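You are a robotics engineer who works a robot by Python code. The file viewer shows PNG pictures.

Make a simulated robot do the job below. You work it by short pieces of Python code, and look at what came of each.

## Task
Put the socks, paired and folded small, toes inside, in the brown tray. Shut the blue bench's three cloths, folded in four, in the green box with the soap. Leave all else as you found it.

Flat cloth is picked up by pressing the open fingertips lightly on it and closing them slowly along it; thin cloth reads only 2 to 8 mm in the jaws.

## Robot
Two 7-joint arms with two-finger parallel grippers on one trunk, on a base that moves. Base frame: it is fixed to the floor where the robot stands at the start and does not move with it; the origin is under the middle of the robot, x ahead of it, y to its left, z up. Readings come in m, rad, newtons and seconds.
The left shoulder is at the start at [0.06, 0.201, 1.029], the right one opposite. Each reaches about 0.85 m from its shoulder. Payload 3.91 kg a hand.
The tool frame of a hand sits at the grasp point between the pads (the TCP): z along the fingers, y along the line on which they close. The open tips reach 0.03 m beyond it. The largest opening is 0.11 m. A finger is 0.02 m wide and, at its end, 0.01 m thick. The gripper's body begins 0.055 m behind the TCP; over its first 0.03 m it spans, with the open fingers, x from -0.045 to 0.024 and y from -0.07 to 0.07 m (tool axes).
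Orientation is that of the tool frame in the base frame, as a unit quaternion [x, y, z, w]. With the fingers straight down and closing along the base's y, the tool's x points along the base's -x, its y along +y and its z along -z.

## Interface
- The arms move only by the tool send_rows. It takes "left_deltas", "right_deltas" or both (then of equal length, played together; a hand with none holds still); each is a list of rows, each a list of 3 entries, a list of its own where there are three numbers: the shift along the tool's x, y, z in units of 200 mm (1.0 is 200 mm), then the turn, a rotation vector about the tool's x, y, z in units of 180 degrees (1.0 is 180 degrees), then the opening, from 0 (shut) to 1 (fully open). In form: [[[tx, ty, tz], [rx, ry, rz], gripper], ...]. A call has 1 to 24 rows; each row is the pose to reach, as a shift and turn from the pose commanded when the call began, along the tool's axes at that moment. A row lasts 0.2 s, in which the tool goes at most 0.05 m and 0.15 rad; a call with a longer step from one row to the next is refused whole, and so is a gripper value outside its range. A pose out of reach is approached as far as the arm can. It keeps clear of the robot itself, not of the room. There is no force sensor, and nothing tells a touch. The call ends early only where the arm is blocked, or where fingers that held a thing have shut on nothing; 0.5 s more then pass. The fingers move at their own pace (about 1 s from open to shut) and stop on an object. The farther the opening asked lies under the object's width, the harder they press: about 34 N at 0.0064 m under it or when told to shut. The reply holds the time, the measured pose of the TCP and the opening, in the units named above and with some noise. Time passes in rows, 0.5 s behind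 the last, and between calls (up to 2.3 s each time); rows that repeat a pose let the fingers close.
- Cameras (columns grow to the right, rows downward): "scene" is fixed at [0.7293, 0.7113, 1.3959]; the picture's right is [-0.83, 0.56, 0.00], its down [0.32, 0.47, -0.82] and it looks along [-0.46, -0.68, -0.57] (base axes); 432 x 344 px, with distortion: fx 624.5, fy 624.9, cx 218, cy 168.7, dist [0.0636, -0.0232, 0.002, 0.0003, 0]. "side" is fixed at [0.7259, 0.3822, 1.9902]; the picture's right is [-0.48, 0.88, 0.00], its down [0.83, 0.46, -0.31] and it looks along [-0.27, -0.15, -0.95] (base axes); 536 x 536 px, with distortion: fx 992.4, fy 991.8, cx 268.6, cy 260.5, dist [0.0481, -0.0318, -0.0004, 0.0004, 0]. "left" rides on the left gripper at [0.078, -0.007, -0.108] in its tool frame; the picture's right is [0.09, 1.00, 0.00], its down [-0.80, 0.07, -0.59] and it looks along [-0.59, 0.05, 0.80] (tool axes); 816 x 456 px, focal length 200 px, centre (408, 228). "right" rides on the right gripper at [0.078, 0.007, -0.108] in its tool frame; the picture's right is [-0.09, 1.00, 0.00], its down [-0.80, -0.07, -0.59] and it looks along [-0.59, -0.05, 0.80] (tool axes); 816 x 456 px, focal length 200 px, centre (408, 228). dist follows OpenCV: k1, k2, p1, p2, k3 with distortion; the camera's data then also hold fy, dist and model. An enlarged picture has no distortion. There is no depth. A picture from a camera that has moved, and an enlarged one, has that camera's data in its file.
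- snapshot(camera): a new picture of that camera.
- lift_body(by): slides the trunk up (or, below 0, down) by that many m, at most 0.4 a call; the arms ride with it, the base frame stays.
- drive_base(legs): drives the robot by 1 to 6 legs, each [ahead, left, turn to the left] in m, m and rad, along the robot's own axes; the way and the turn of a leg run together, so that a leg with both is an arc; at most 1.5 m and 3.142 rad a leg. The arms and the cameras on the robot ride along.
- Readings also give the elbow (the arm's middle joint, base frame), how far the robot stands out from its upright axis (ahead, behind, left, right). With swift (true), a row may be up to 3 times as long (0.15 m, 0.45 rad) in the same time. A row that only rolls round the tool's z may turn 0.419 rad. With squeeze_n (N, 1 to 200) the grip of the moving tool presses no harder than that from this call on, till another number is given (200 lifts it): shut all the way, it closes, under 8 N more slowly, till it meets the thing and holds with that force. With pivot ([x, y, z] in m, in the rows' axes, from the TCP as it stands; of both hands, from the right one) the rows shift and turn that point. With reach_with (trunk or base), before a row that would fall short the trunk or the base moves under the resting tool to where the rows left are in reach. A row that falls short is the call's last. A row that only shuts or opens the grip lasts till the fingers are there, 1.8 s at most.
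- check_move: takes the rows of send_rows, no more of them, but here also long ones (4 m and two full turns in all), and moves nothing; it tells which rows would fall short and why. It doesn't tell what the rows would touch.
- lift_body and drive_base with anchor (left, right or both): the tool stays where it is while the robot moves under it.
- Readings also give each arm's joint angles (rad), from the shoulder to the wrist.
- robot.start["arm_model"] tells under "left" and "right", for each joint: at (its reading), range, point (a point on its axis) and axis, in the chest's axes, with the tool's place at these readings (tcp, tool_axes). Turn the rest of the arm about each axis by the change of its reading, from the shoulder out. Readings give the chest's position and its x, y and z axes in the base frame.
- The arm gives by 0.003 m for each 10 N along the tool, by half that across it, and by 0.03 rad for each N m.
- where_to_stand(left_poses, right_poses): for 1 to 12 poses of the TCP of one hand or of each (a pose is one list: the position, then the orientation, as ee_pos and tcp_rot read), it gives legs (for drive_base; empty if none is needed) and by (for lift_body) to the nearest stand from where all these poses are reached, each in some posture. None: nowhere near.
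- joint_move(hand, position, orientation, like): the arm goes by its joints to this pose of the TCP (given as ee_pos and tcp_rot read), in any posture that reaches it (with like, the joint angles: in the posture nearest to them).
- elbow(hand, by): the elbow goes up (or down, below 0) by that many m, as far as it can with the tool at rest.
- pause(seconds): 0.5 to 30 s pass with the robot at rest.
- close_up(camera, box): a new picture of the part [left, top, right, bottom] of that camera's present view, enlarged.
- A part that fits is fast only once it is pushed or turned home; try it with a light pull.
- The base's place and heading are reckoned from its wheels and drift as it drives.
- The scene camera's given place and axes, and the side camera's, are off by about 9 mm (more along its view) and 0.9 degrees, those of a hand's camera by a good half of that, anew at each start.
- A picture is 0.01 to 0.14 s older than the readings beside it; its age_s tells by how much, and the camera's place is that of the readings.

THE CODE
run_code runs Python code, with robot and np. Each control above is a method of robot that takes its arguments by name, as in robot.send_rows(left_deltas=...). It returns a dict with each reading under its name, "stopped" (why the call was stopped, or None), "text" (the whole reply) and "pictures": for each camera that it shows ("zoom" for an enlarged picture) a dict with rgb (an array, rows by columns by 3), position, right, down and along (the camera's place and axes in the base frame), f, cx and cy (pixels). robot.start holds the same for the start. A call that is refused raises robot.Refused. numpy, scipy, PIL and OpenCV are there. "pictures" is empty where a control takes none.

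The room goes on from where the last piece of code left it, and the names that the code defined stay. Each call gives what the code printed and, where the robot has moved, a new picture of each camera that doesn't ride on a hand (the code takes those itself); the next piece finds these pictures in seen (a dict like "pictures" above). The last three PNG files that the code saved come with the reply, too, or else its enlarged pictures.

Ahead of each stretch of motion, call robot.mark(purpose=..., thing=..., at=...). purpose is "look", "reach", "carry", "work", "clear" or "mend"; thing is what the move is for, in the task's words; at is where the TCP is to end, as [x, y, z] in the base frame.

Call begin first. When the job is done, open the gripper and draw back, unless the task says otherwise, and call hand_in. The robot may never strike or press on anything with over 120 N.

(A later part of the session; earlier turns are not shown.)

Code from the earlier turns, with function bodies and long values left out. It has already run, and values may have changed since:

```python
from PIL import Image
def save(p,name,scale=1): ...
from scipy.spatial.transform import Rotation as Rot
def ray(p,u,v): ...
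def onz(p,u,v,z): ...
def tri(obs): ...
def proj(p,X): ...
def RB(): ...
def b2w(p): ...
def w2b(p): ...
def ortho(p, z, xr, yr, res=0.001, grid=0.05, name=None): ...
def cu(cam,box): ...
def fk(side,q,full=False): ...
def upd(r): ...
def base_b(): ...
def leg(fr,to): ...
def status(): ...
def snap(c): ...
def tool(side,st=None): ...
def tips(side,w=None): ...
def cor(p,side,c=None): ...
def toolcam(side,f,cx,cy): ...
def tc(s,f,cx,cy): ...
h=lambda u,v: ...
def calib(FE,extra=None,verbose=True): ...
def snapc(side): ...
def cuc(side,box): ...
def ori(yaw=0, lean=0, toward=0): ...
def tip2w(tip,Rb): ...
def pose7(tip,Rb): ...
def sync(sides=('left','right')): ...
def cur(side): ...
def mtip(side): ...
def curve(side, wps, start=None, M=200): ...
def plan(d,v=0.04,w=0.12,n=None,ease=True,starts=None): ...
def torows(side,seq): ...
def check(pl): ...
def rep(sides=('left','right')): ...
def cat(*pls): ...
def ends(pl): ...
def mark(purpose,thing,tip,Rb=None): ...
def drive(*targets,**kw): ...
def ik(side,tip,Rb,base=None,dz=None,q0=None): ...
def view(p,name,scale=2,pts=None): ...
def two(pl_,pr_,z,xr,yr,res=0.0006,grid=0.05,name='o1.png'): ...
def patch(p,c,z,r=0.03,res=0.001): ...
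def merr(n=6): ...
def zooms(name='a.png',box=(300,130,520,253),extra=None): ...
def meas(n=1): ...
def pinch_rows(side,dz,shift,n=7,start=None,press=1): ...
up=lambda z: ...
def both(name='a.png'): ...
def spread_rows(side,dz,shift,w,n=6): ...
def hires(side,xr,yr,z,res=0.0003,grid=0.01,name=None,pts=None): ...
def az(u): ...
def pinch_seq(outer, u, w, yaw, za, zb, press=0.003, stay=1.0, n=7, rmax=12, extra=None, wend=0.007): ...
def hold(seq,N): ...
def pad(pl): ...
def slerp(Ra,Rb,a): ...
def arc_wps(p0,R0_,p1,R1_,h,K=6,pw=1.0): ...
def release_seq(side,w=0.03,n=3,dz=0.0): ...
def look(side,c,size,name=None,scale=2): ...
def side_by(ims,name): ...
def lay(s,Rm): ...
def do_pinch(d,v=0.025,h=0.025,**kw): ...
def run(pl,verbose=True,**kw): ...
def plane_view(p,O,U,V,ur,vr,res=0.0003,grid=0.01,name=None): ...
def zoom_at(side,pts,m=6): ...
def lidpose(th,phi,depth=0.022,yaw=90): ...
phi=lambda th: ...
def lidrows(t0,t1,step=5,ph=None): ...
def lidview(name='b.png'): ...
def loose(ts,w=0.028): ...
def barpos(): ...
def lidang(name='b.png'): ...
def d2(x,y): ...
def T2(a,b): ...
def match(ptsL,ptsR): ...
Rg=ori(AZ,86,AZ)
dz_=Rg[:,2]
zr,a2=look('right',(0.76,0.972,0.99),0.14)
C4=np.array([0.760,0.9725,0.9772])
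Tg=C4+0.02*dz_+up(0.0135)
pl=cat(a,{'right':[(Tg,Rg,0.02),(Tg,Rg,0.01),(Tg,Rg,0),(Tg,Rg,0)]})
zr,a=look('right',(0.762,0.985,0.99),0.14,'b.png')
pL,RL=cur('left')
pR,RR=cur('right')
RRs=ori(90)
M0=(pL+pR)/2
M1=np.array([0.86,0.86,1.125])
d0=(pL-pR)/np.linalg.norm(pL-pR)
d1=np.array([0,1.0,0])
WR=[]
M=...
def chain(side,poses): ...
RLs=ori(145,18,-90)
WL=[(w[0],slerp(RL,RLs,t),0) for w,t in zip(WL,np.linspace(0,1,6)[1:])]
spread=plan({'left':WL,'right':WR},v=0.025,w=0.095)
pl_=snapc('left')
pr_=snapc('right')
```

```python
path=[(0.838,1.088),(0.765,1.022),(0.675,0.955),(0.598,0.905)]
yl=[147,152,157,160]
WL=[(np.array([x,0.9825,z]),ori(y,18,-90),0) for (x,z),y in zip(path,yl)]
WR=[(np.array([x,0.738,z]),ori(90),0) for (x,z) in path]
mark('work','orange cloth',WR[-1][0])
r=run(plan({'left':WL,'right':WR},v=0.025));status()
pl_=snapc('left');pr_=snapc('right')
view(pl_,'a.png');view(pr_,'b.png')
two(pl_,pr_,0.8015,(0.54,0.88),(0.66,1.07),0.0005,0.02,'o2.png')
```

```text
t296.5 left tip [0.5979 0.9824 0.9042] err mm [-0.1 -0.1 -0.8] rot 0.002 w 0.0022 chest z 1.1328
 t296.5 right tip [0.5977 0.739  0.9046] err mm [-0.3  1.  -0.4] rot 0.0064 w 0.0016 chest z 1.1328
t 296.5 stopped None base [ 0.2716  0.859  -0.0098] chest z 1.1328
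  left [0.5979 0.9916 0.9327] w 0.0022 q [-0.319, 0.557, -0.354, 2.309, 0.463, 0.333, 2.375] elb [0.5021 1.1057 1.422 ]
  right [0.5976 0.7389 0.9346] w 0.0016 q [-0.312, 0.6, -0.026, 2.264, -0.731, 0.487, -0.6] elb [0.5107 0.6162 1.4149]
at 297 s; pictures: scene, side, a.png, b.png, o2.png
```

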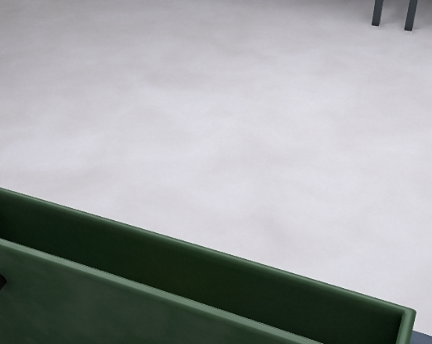

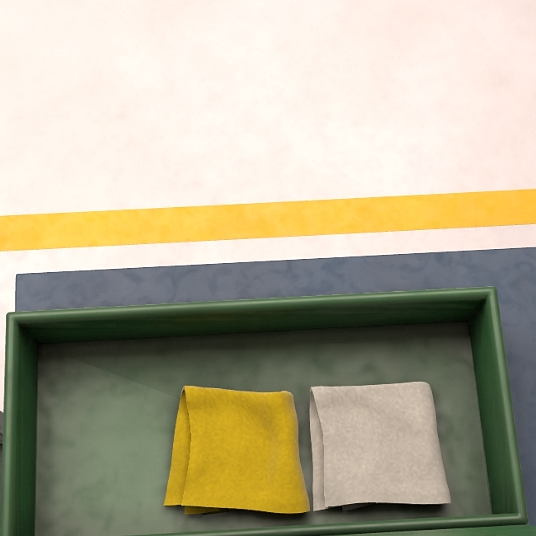

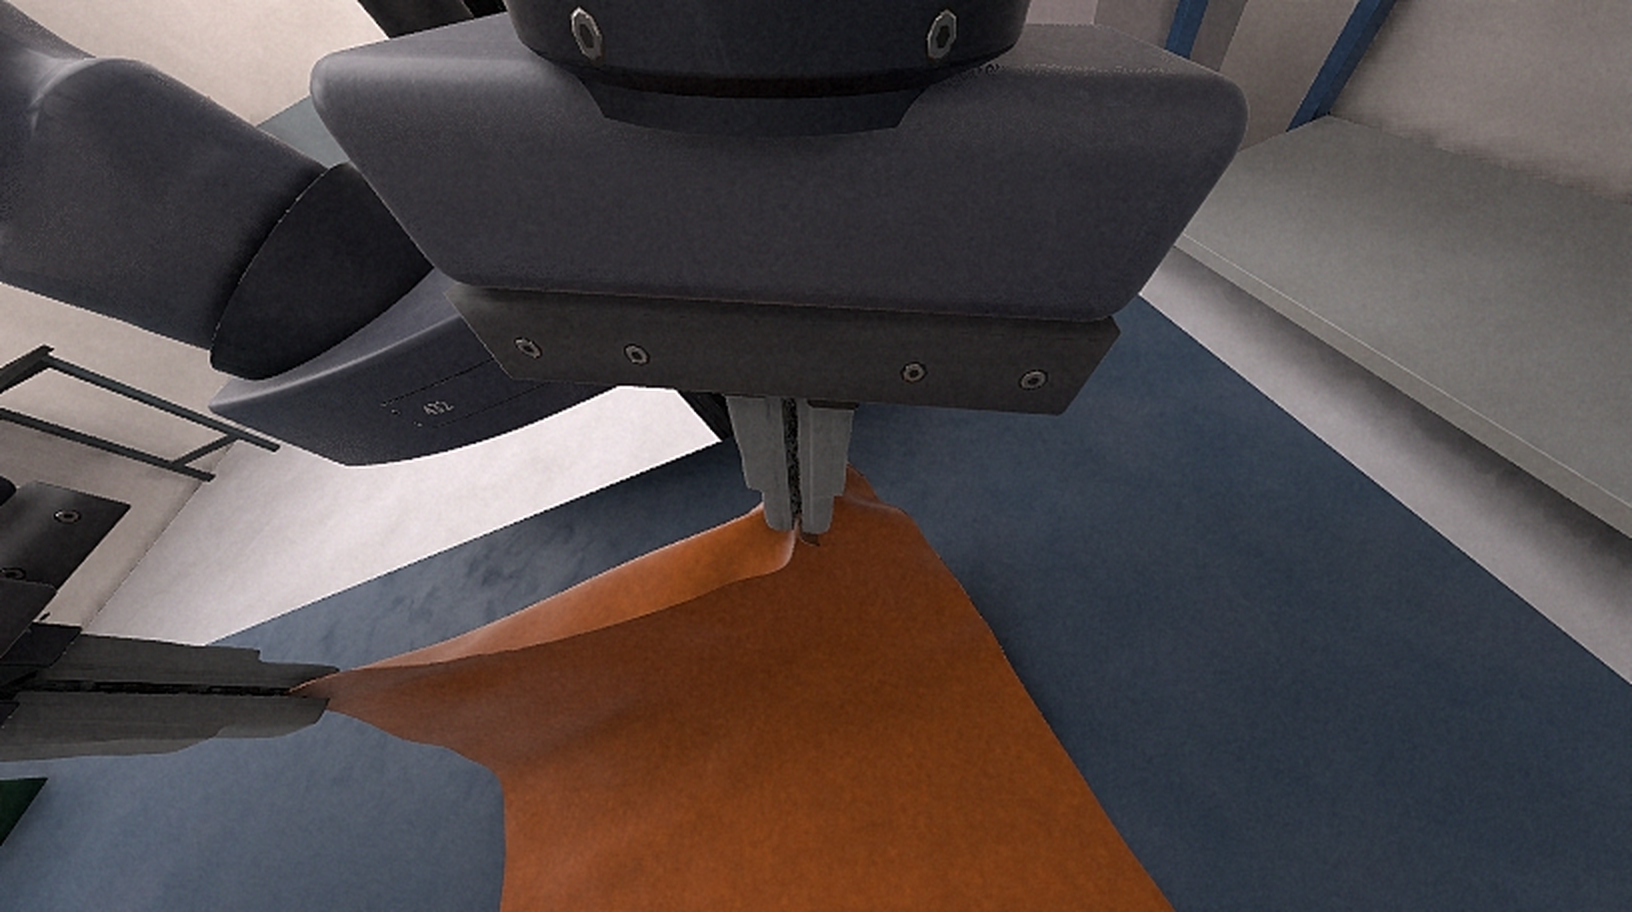

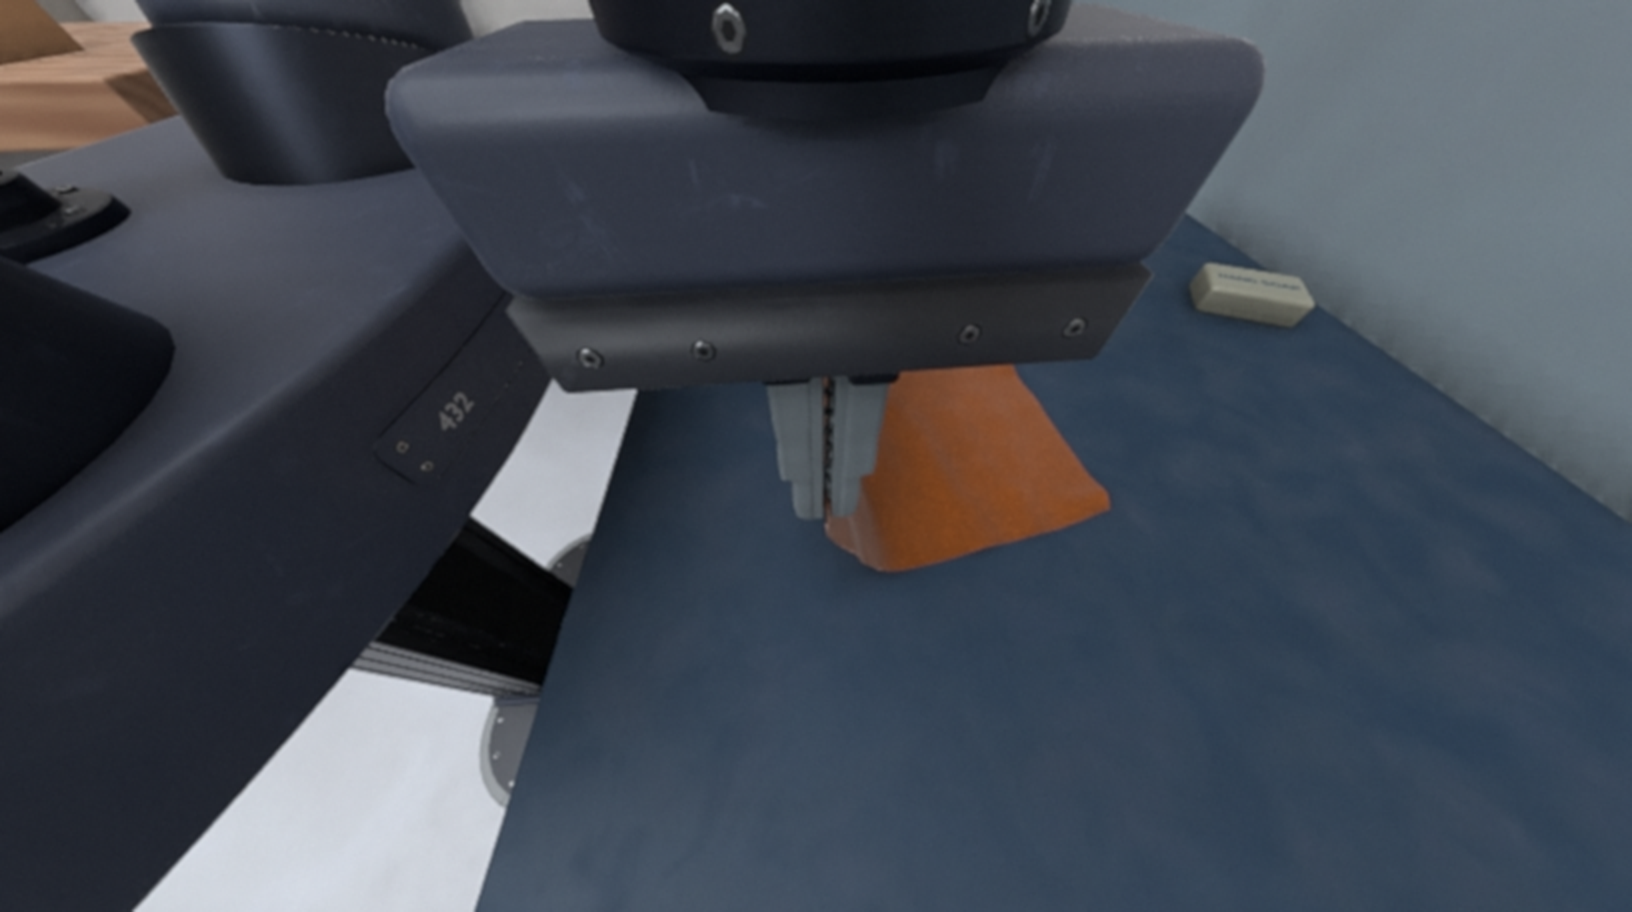

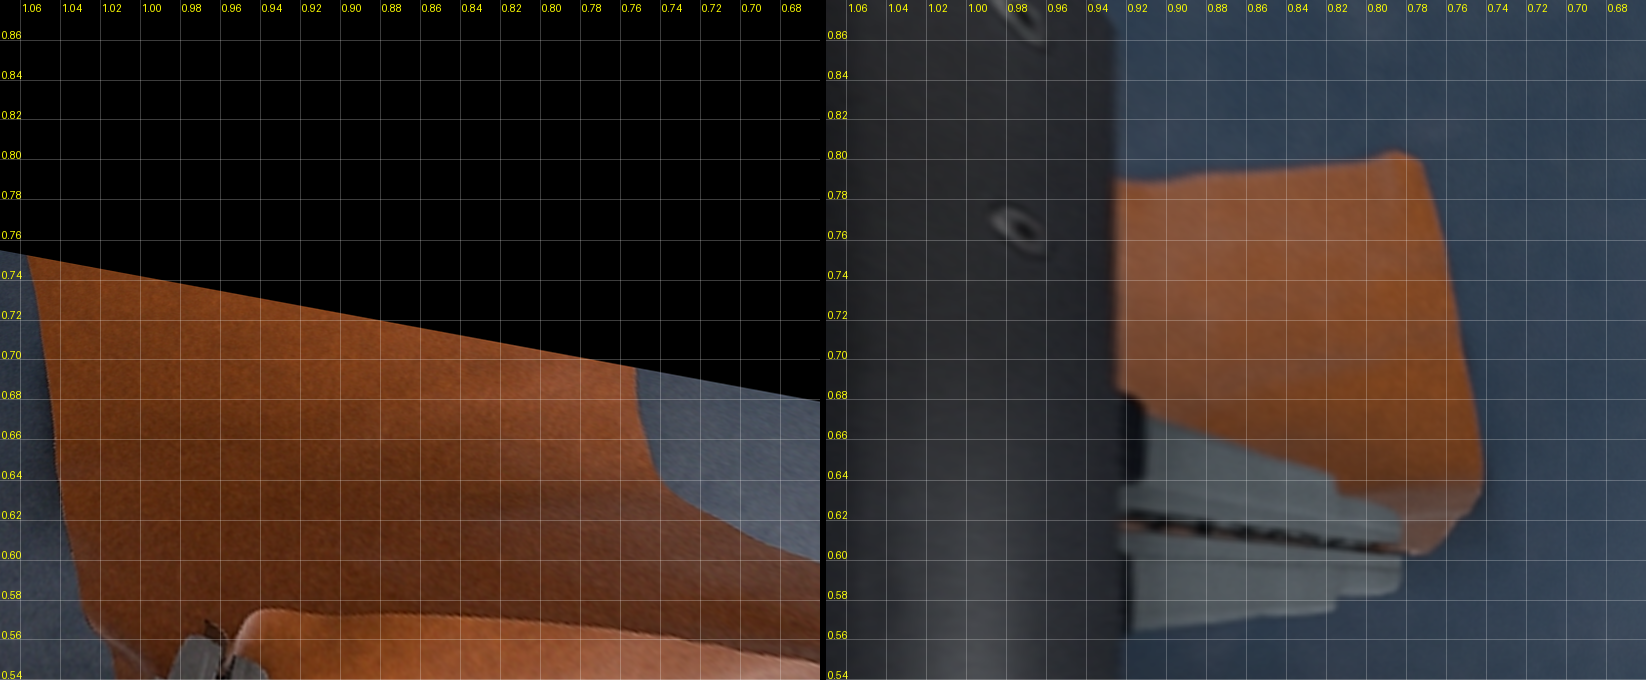

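```python
_,a=look('right',(0.79,0.78,0.802),0.1,'c.png')
GRt=np.array([0.784,0.784,0.826]);GL=np.array([0.767,1.028,0.826])
RRe=ori(95,30,185);RLe=ori(168,12,-85)
pL,RL=cur('left');pR,RR=cur('right')
WL=[];WR=[]
for f,z in [(0.28,0.912),(0.63,0.895),(0.89,0.856),(1,0.826)]:
    WL.append((np.r_[(pL+(GL-pL)*f)[:2],z],slerp(RL,RLe,f),0));WR.append((np.r_[(pR+(GRt-pR)*f)[:2],z],slerp(RR,RRe,f),0))
mark('work','orange cloth',GRt,RRe)
r=run(plan({'left':WL,'right':WR},v=0.022));status()
pl_=snapc('left');pr_=snapc('right')
view(pl_,'a.png')
two(pl_,pr_,0.8015,(0.60,0.86),(0.70,1.11),0.0005,0.02,'o2.png')
```

```text
t300.3 left tip [0.7669 1.0281 0.8259] err mm [-0.1  0.1 -0.1] rot 0.0061 w 0.0022 chest z 1.1324
 t300.3 right tip [0.7851 0.784  0.8264] err mm [ 1.1 -0.   0.4] rot 0.008 w 0.0016 chest z 1.1324
t 300.3 stopped None base [ 0.2716  0.859  -0.0098] chest z 1.1324
  left [0.7662 1.0344 0.8552] w 0.0022 q [-0.209, 0.977, -0.438, 1.686, 0.447, 0.532, 2.508] elb [0.6065 1.069  1.33  ]
  right [0.7999 0.7853 0.8525] w 0.0016 q [-0.106, 1.412, 0.159, 0.848, -0.412, 1.506, -1.232] elb [0.6614 0.6708 1.195 ]
at 300 s; pictures: scene, side, c.png, a.png, o2.png
```

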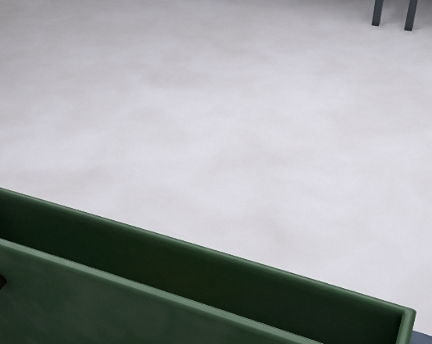

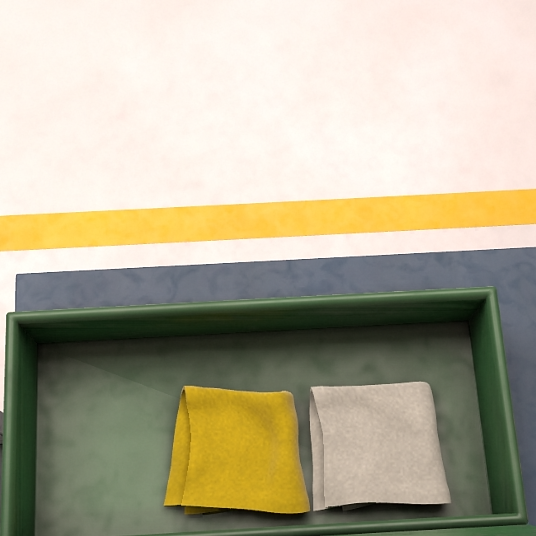

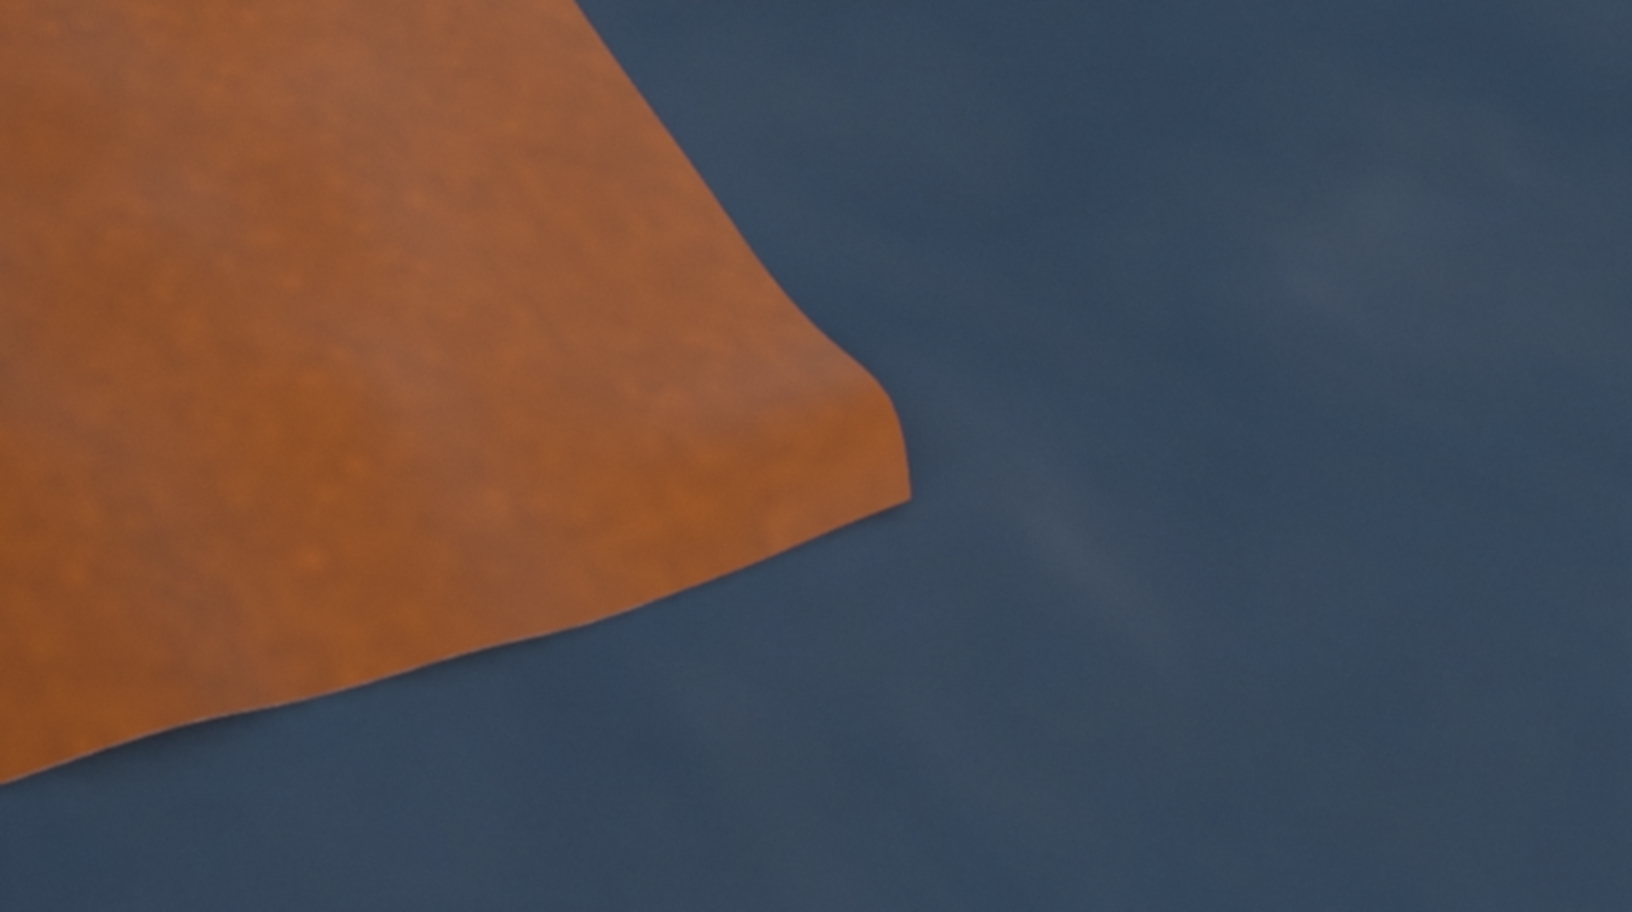

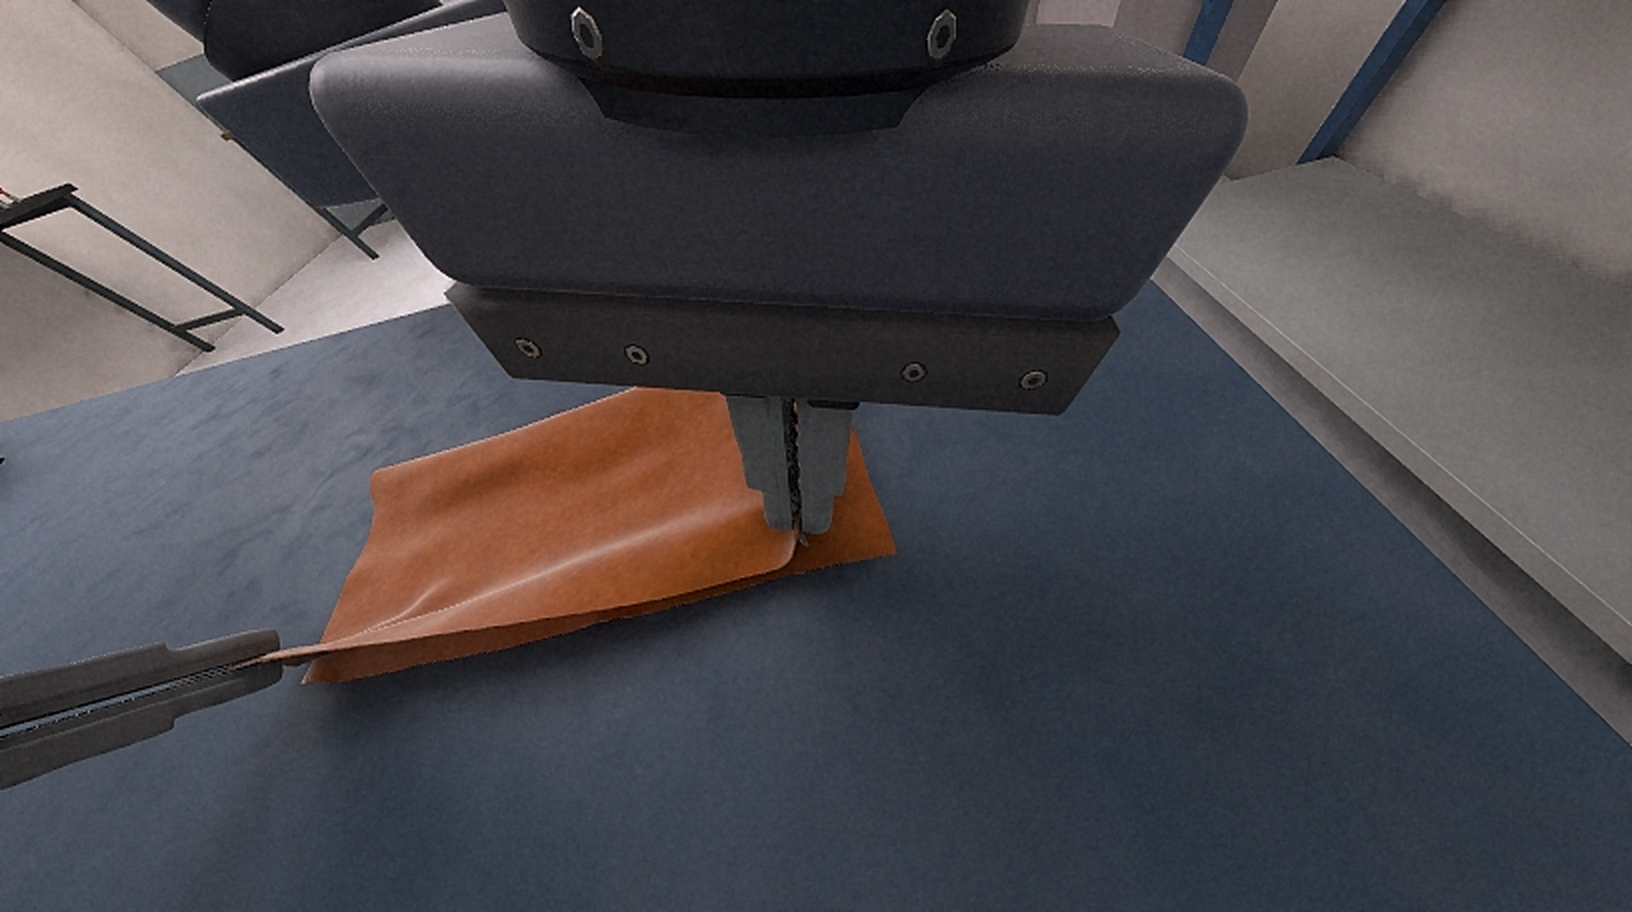

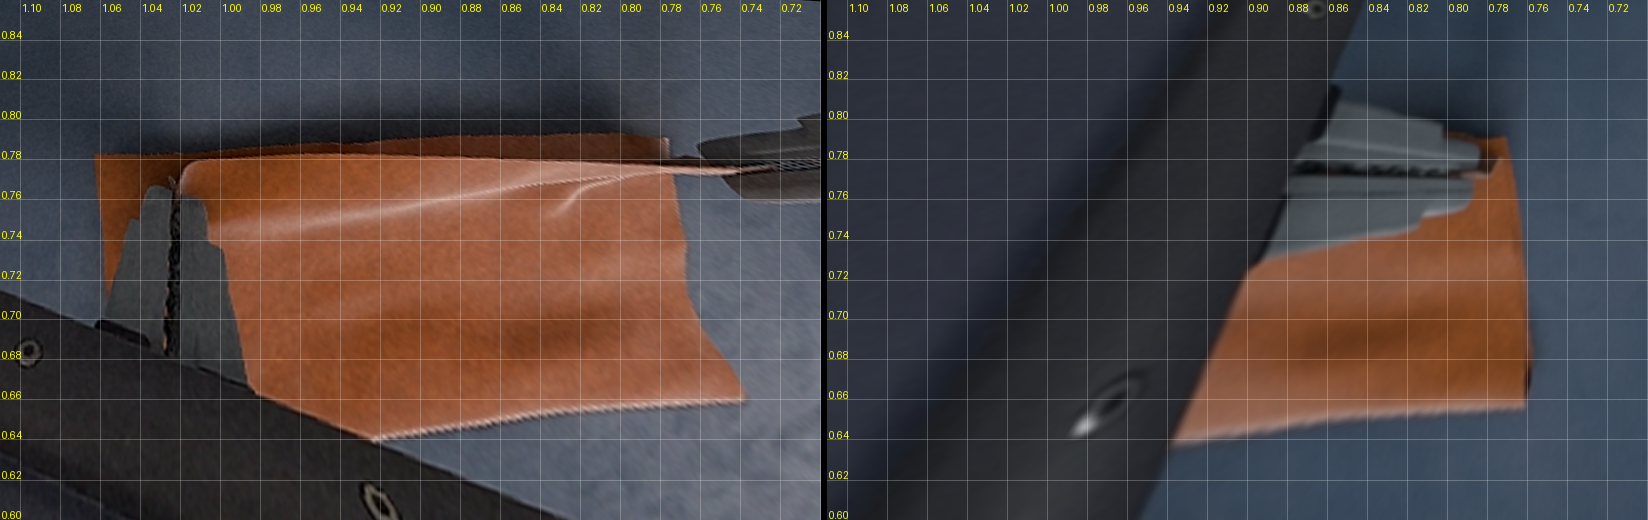

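```python
GRt=np.array([0.778,0.784,0.811]);GL=np.array([0.768,1.027,0.811])
mark('work','orange cloth',GRt,RRe)
a=plan({'left':[(GL,RLe,0)],'right':[(GRt,RRe,0)]},v=0.008)
rel={'left':[(GL,RLe,0.012),(GL+np.array([0,0.003,0.001]),RLe,0.022),(GL+np.array([0,0.006,0.003]),RLe,0.026),(GL+np.array([0,0.008,0.006]),RLe,0.026)],
     'right':[(GRt,RRe,0.012),(GRt+np.array([0.003,0,0.002]),RRe,0.02),(GRt+np.array([0.006,0,0.004]),RRe,0.022),(GRt+np.array([0.009,0,0.006]),RRe,0.022)]}
b=plan({'left':[(GL+np.array([0,0.018,0.03]),RLe,0.028),(np.array([0.765,1.05,0.90]),ori(140,6,-90),0.03)],
        'right':[(GRt+np.array([0.02,0,0.025]),ori(95,22,185),0.024),(np.array([0.785,0.775,0.90]),ori(80,5,185),0.03)]},v=0.03,starts={s:rel[s][-1] for s in rel})
r=run(a,verbose=False)
mark('clear','orange cloth',[0.785,0.775,0.90])
r=run(cat(rel,b));status()
pl_=snapc('left');pr_=snapc('right')
view(pl_,'a.png');view(pr_,'b.png')
two(pl_,pr_,0.803,(0.58,0.86),(0.70,1.11),0.0005,0.02,'o2.png')
```

```text
t304.5 left tip [0.7655 1.05   0.9002] err mm [0.5 0.  0.2] rot 0.0055 w 0.0292 chest z 1.1324
 t304.5 right tip [0.7854 0.7746 0.9008] err mm [ 0.4 -0.4  0.8] rot 0.005 w 0.0284 chest z 1.1324
t 304.5 stopped None base [ 0.2716  0.859  -0.0098] chest z 1.1324
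  left [0.7654 1.0532 0.93  ] w 0.0292 q [-0.325, 0.813, -0.511, 1.7, 0.19, 0.688, 2.26] elb [0.5652 1.0652 1.378 ]
  right [0.7879 0.7749 0.9307] w 0.0284 q [-0.194, 0.962, 0.073, 1.449, -0.476, 0.963, -0.824] elb [0.6019 0.6395 1.333 ]
at 305 s; pictures: scene, side, a.png, b.png, o2.png
```

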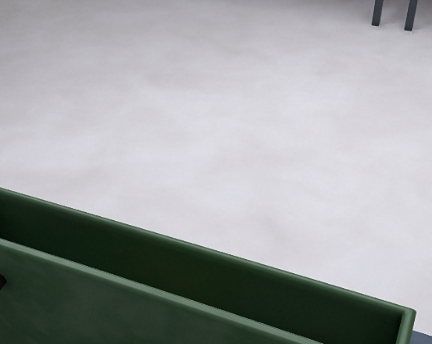

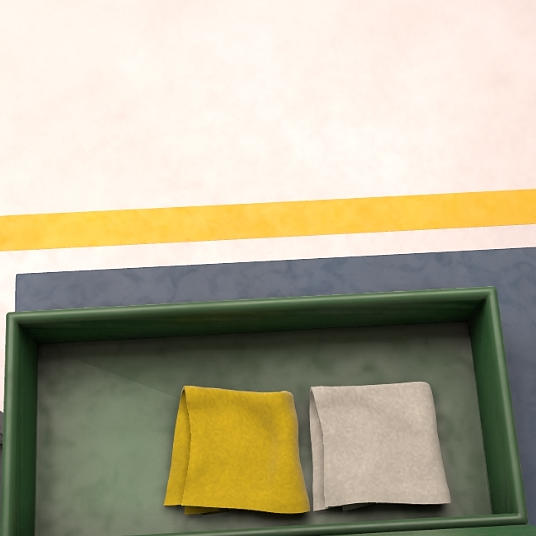

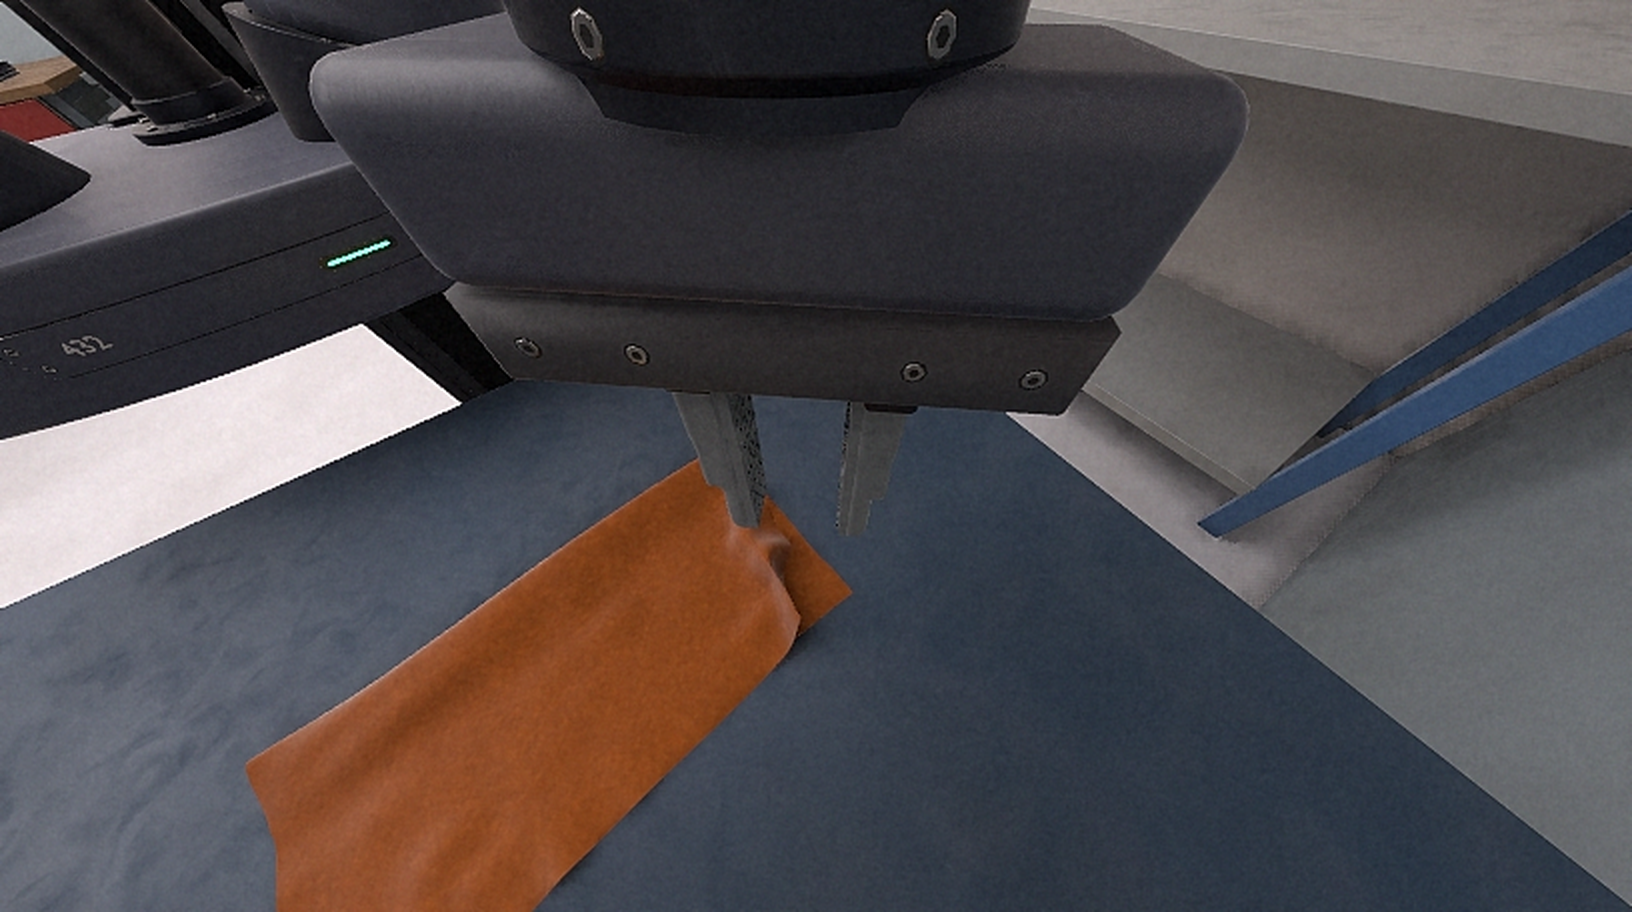

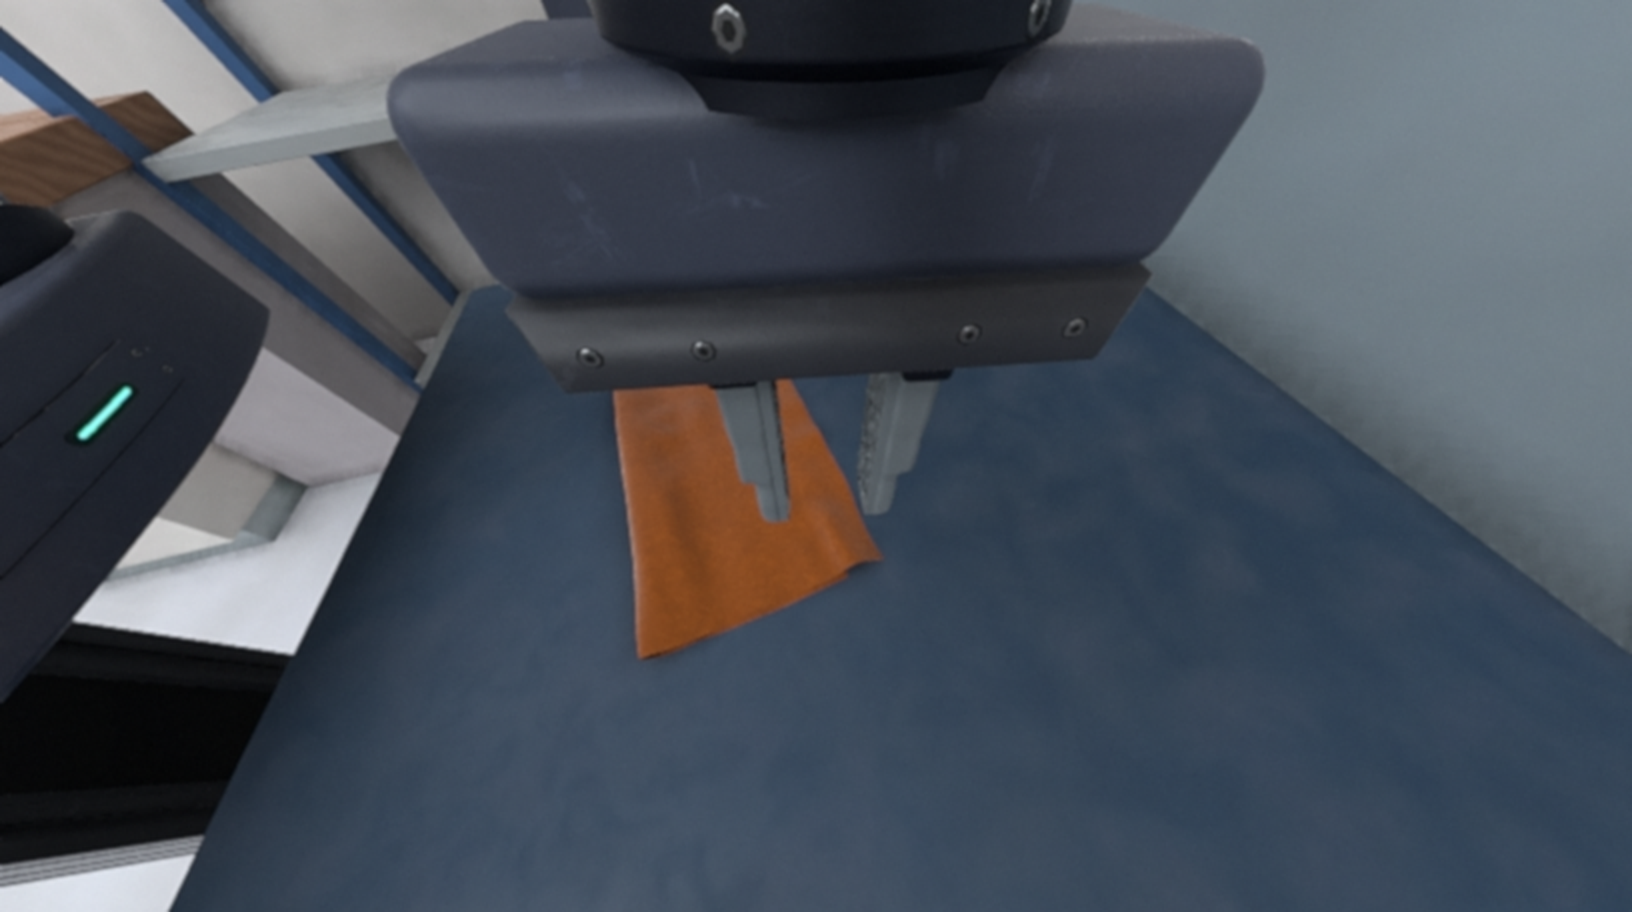

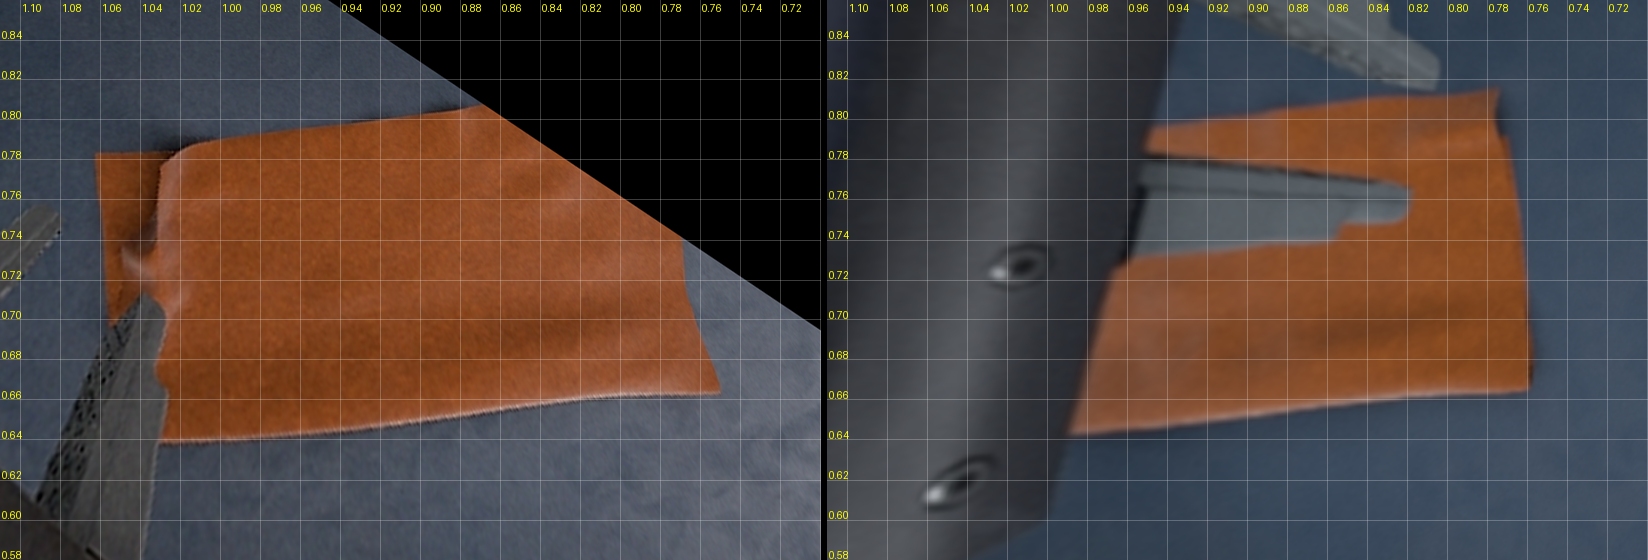

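```python
ax=np.radians(5.5);uo=np.array([np.sin(ax),-np.cos(ax)]);cO=np.array([0.7225,0.9115])
fr,qr=pinch_seq(cO-uo*0.024,uo,0.048,5.5,0.8025,0.8025,stay=0.5,wend=0.005,n=7)
print(fr[0],qr[-1][0])
mark('reach','orange cloth',qr[-1][0])
pl=plan({'left':[(np.array([0.785,1.085,0.93]),ori(80,3,-90),0.04),(np.array([0.81,1.115,0.945]),ori(18,10,-45),0.055),(np.array([0.84,1.125,0.95]),ori(-45,25,-45),0.07)],
         'right':[(np.array([0.765,0.82,0.90]),ori(55),0.036),(np.array([0.738,0.88,0.885]),ori(25),0.045),(fr[0]+up(0.06),fr[1],0.048)]},v=0.04,w=0.14)
r=run(pl);status()
pl_=snapc('left');pr_=snapc('right')
two(pl_,pr_,0.803,(0.58,0.86),(0.70,1.11),0.0005,0.02,'o2.png')
_,a=look('left',(0.74,1.03,0.805),0.2,'a.png')
```

```text
[0.7225 0.9115 0.7995] [0.7225 0.9115 0.7995]
Traceback (most recent call last):
  File "code106", line 7, in <module>
    r=run(pl);status()
  File "code50", line 6, in run
    if 'every row is in reach' not in c['text'] and not kw.pop('force',False): raise RuntimeError(c['text'])
                                                                               ^^^^^^^^^^^^^^^^^^^^^^^^^^^^^
RuntimeError: left hand would fall short: row 23, 24 (row 23: joint 7 at its end (1 is at the shoulder); short by 0.001 m and 1.536 rad; another posture of the arm reaches the last pose; with reach_with the robot looks for a place from which the rows are in reach)
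at 305 s; pictures: scene, side
```

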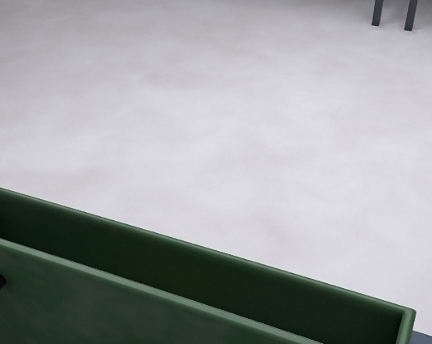

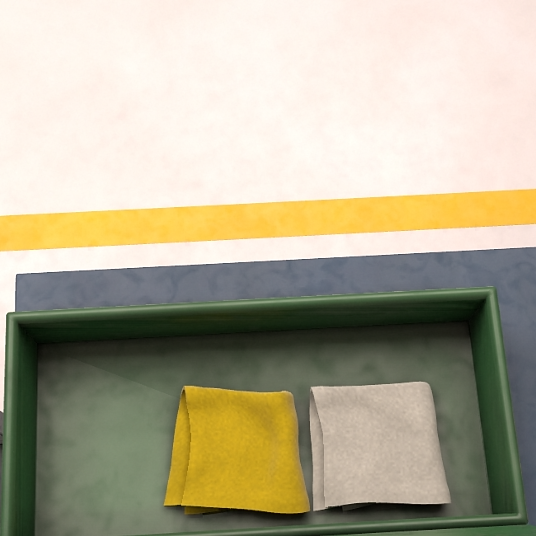

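```python
pl=plan({'left':[(np.array([0.785,1.085,0.93]),ori(85,3,-90),0.04),(np.array([0.805,1.11,0.945]),ori(27,10,-45),0.055),(np.array([0.82,1.12,0.95]),ori(-33,22,-45),0.07)],
         'right':[(np.array([0.765,0.82,0.90]),ori(55),0.036),(np.array([0.738,0.88,0.885]),ori(25),0.045),(fr[0]+up(0.06),fr[1],0.048)]},v=0.04,w=0.14)
print(len(pl['left']),np.degrees(Rot.from_matrix(cur('left')[1].T@pl['left'][-1][1]).magnitude()))
r=run(pl);status()
pl_=snapc('left');pr_=snapc('right')
two(pl_,pr_,0.803,(0.58,0.86),(0.70,1.11),0.0005,0.02,'o2.png')
_,a=look('left',(0.74,1.03,0.805),0.2,'a.png')
```

```text
24 173.8976663548026
 t309.7 left tip [0.8202 1.121  0.9494] err mm [ 0.2  1.  -0.6] rot 0.0051 w 0.0682 chest z 1.1325
 t309.7 right tip [0.7235 0.9119 0.8596] err mm [1.  0.4 0.1] rot 0.004 w 0.0462 chest z 1.1325
t 309.7 stopped None base [ 0.2716  0.859  -0.0098] chest z 1.1325
  left [0.8122 1.1288 0.9772] w 0.0682 q [0.497, 0.641, 0.363, 1.655, -0.391, 0.623, -0.56] elb [0.5114 1.2436 1.354 ]
  right [0.7236 0.912  0.8896] w 0.0462 q [-0.688, 1.122, -0.232, 1.538, -0.134, 0.689, 0.572] elb [0.5659 0.788  1.337 ]
at 310 s; pictures: scene, side, o2.png, a.png
```

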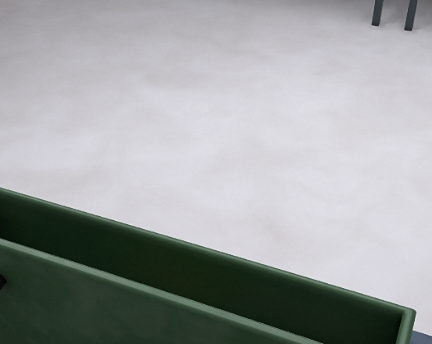

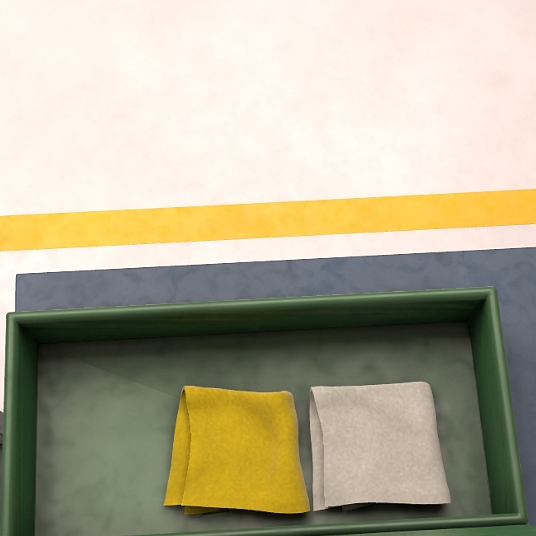

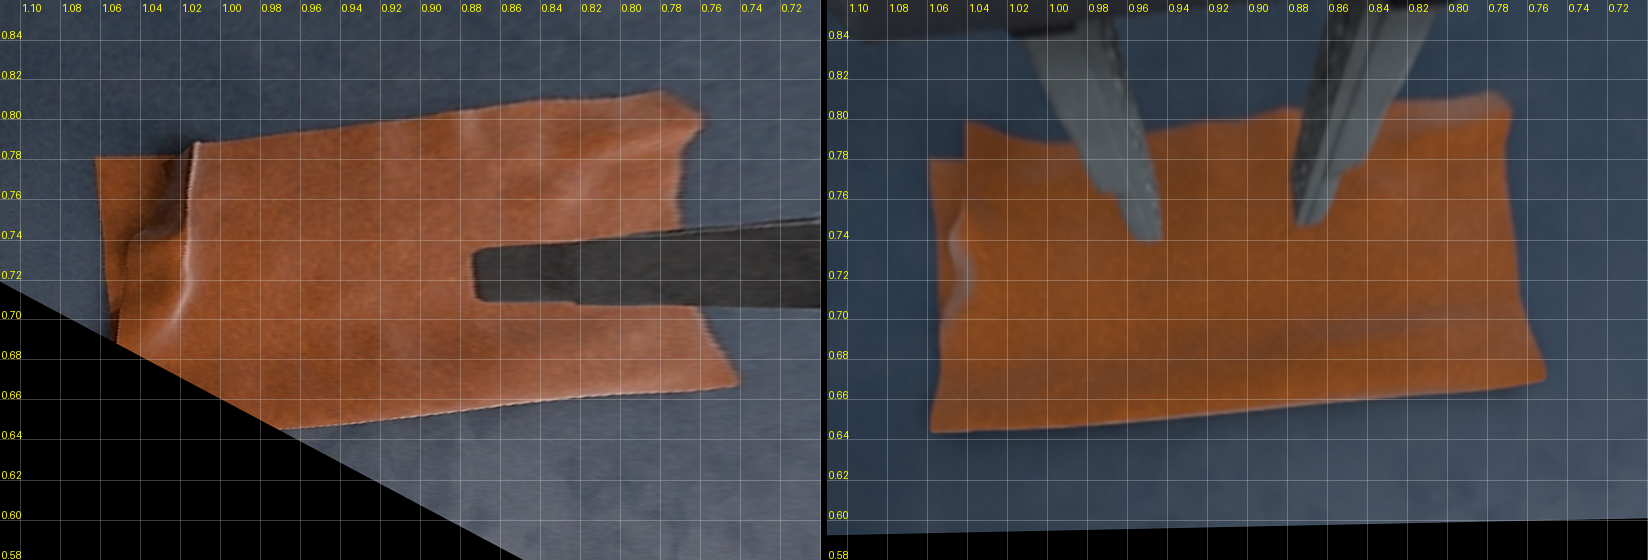

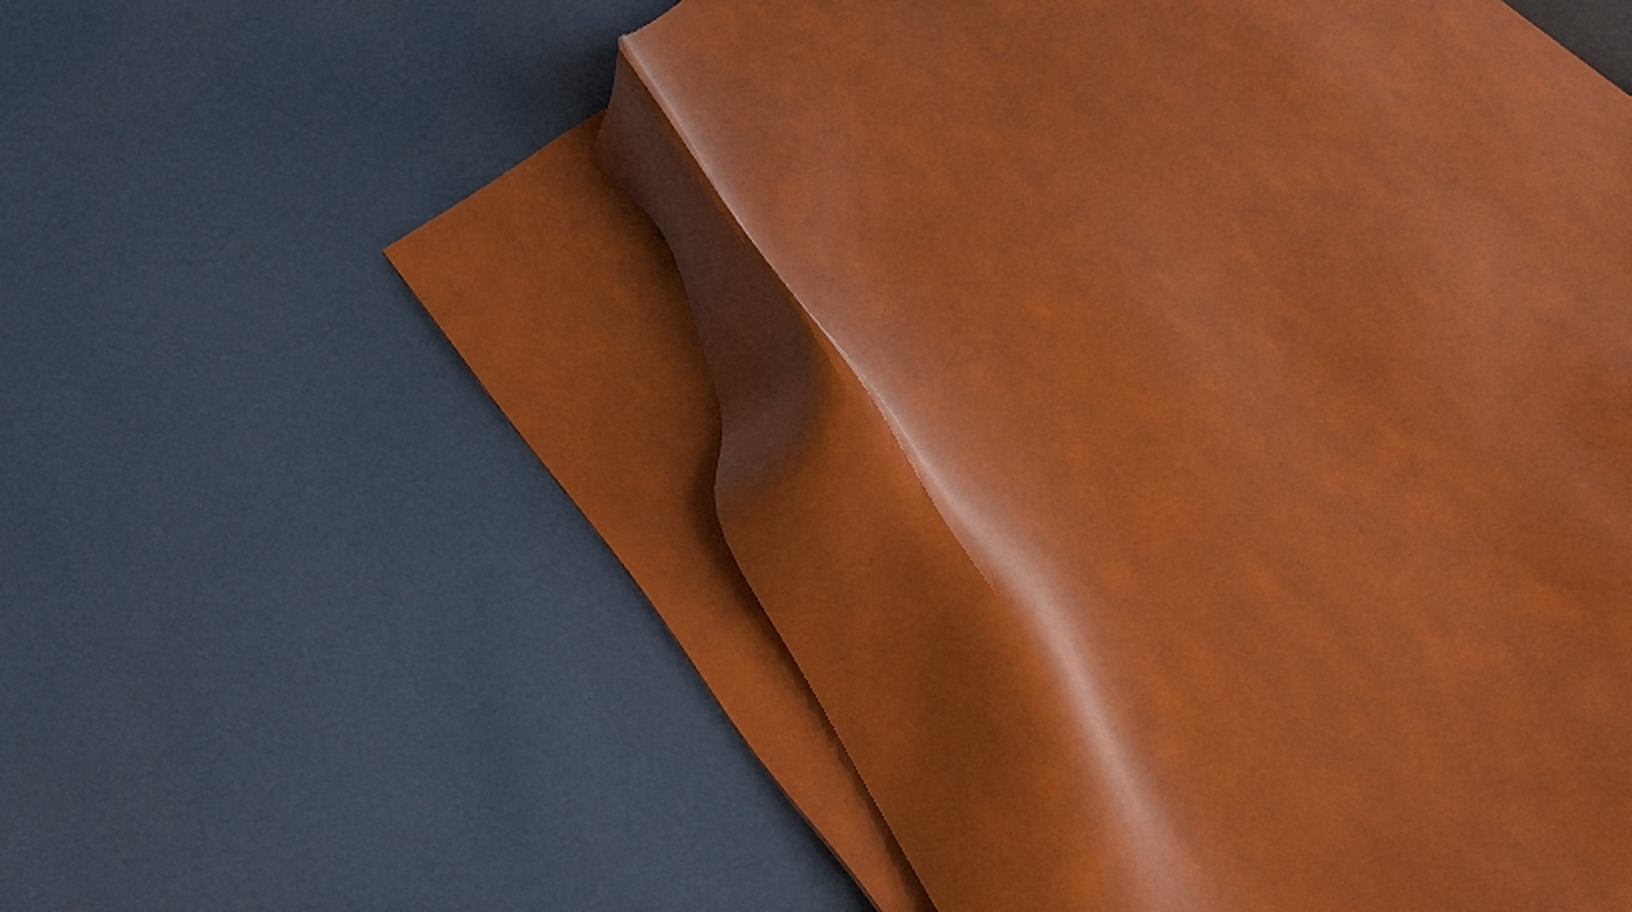

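```python
r=do_pinch({'right':(fr,qr)})
_,a=look('right',cur('right')[0]+np.array([-0.02,0,0]),0.3,'c.png')
pR,RR=cur('right')
mark('work','orange cloth',pR+up(0.06))
r=run(plan({'right':[(pR+up(0.07),RR,0)]},v=0.018))
_,a=look('right',cur('right')[0]+np.array([-0.02,0,-0.03]),0.36,'b.png')
_,a=look('left',(0.73,0.93,0.83),0.36,'a.png')
```

```text
t319.3 right tip [0.7238 0.9122 0.8018] err mm [1.3 0.7 2.3] rot 0.0067 w 0.0036 chest z 1.1326
 t321.3 right tip [0.7231 0.9116 0.8698] err mm [0.6 0.1 0.3] rot 0.0064 w 0.0024 chest z 1.1325
at 321 s; pictures: scene, side, c.png, b.png, a.png
```

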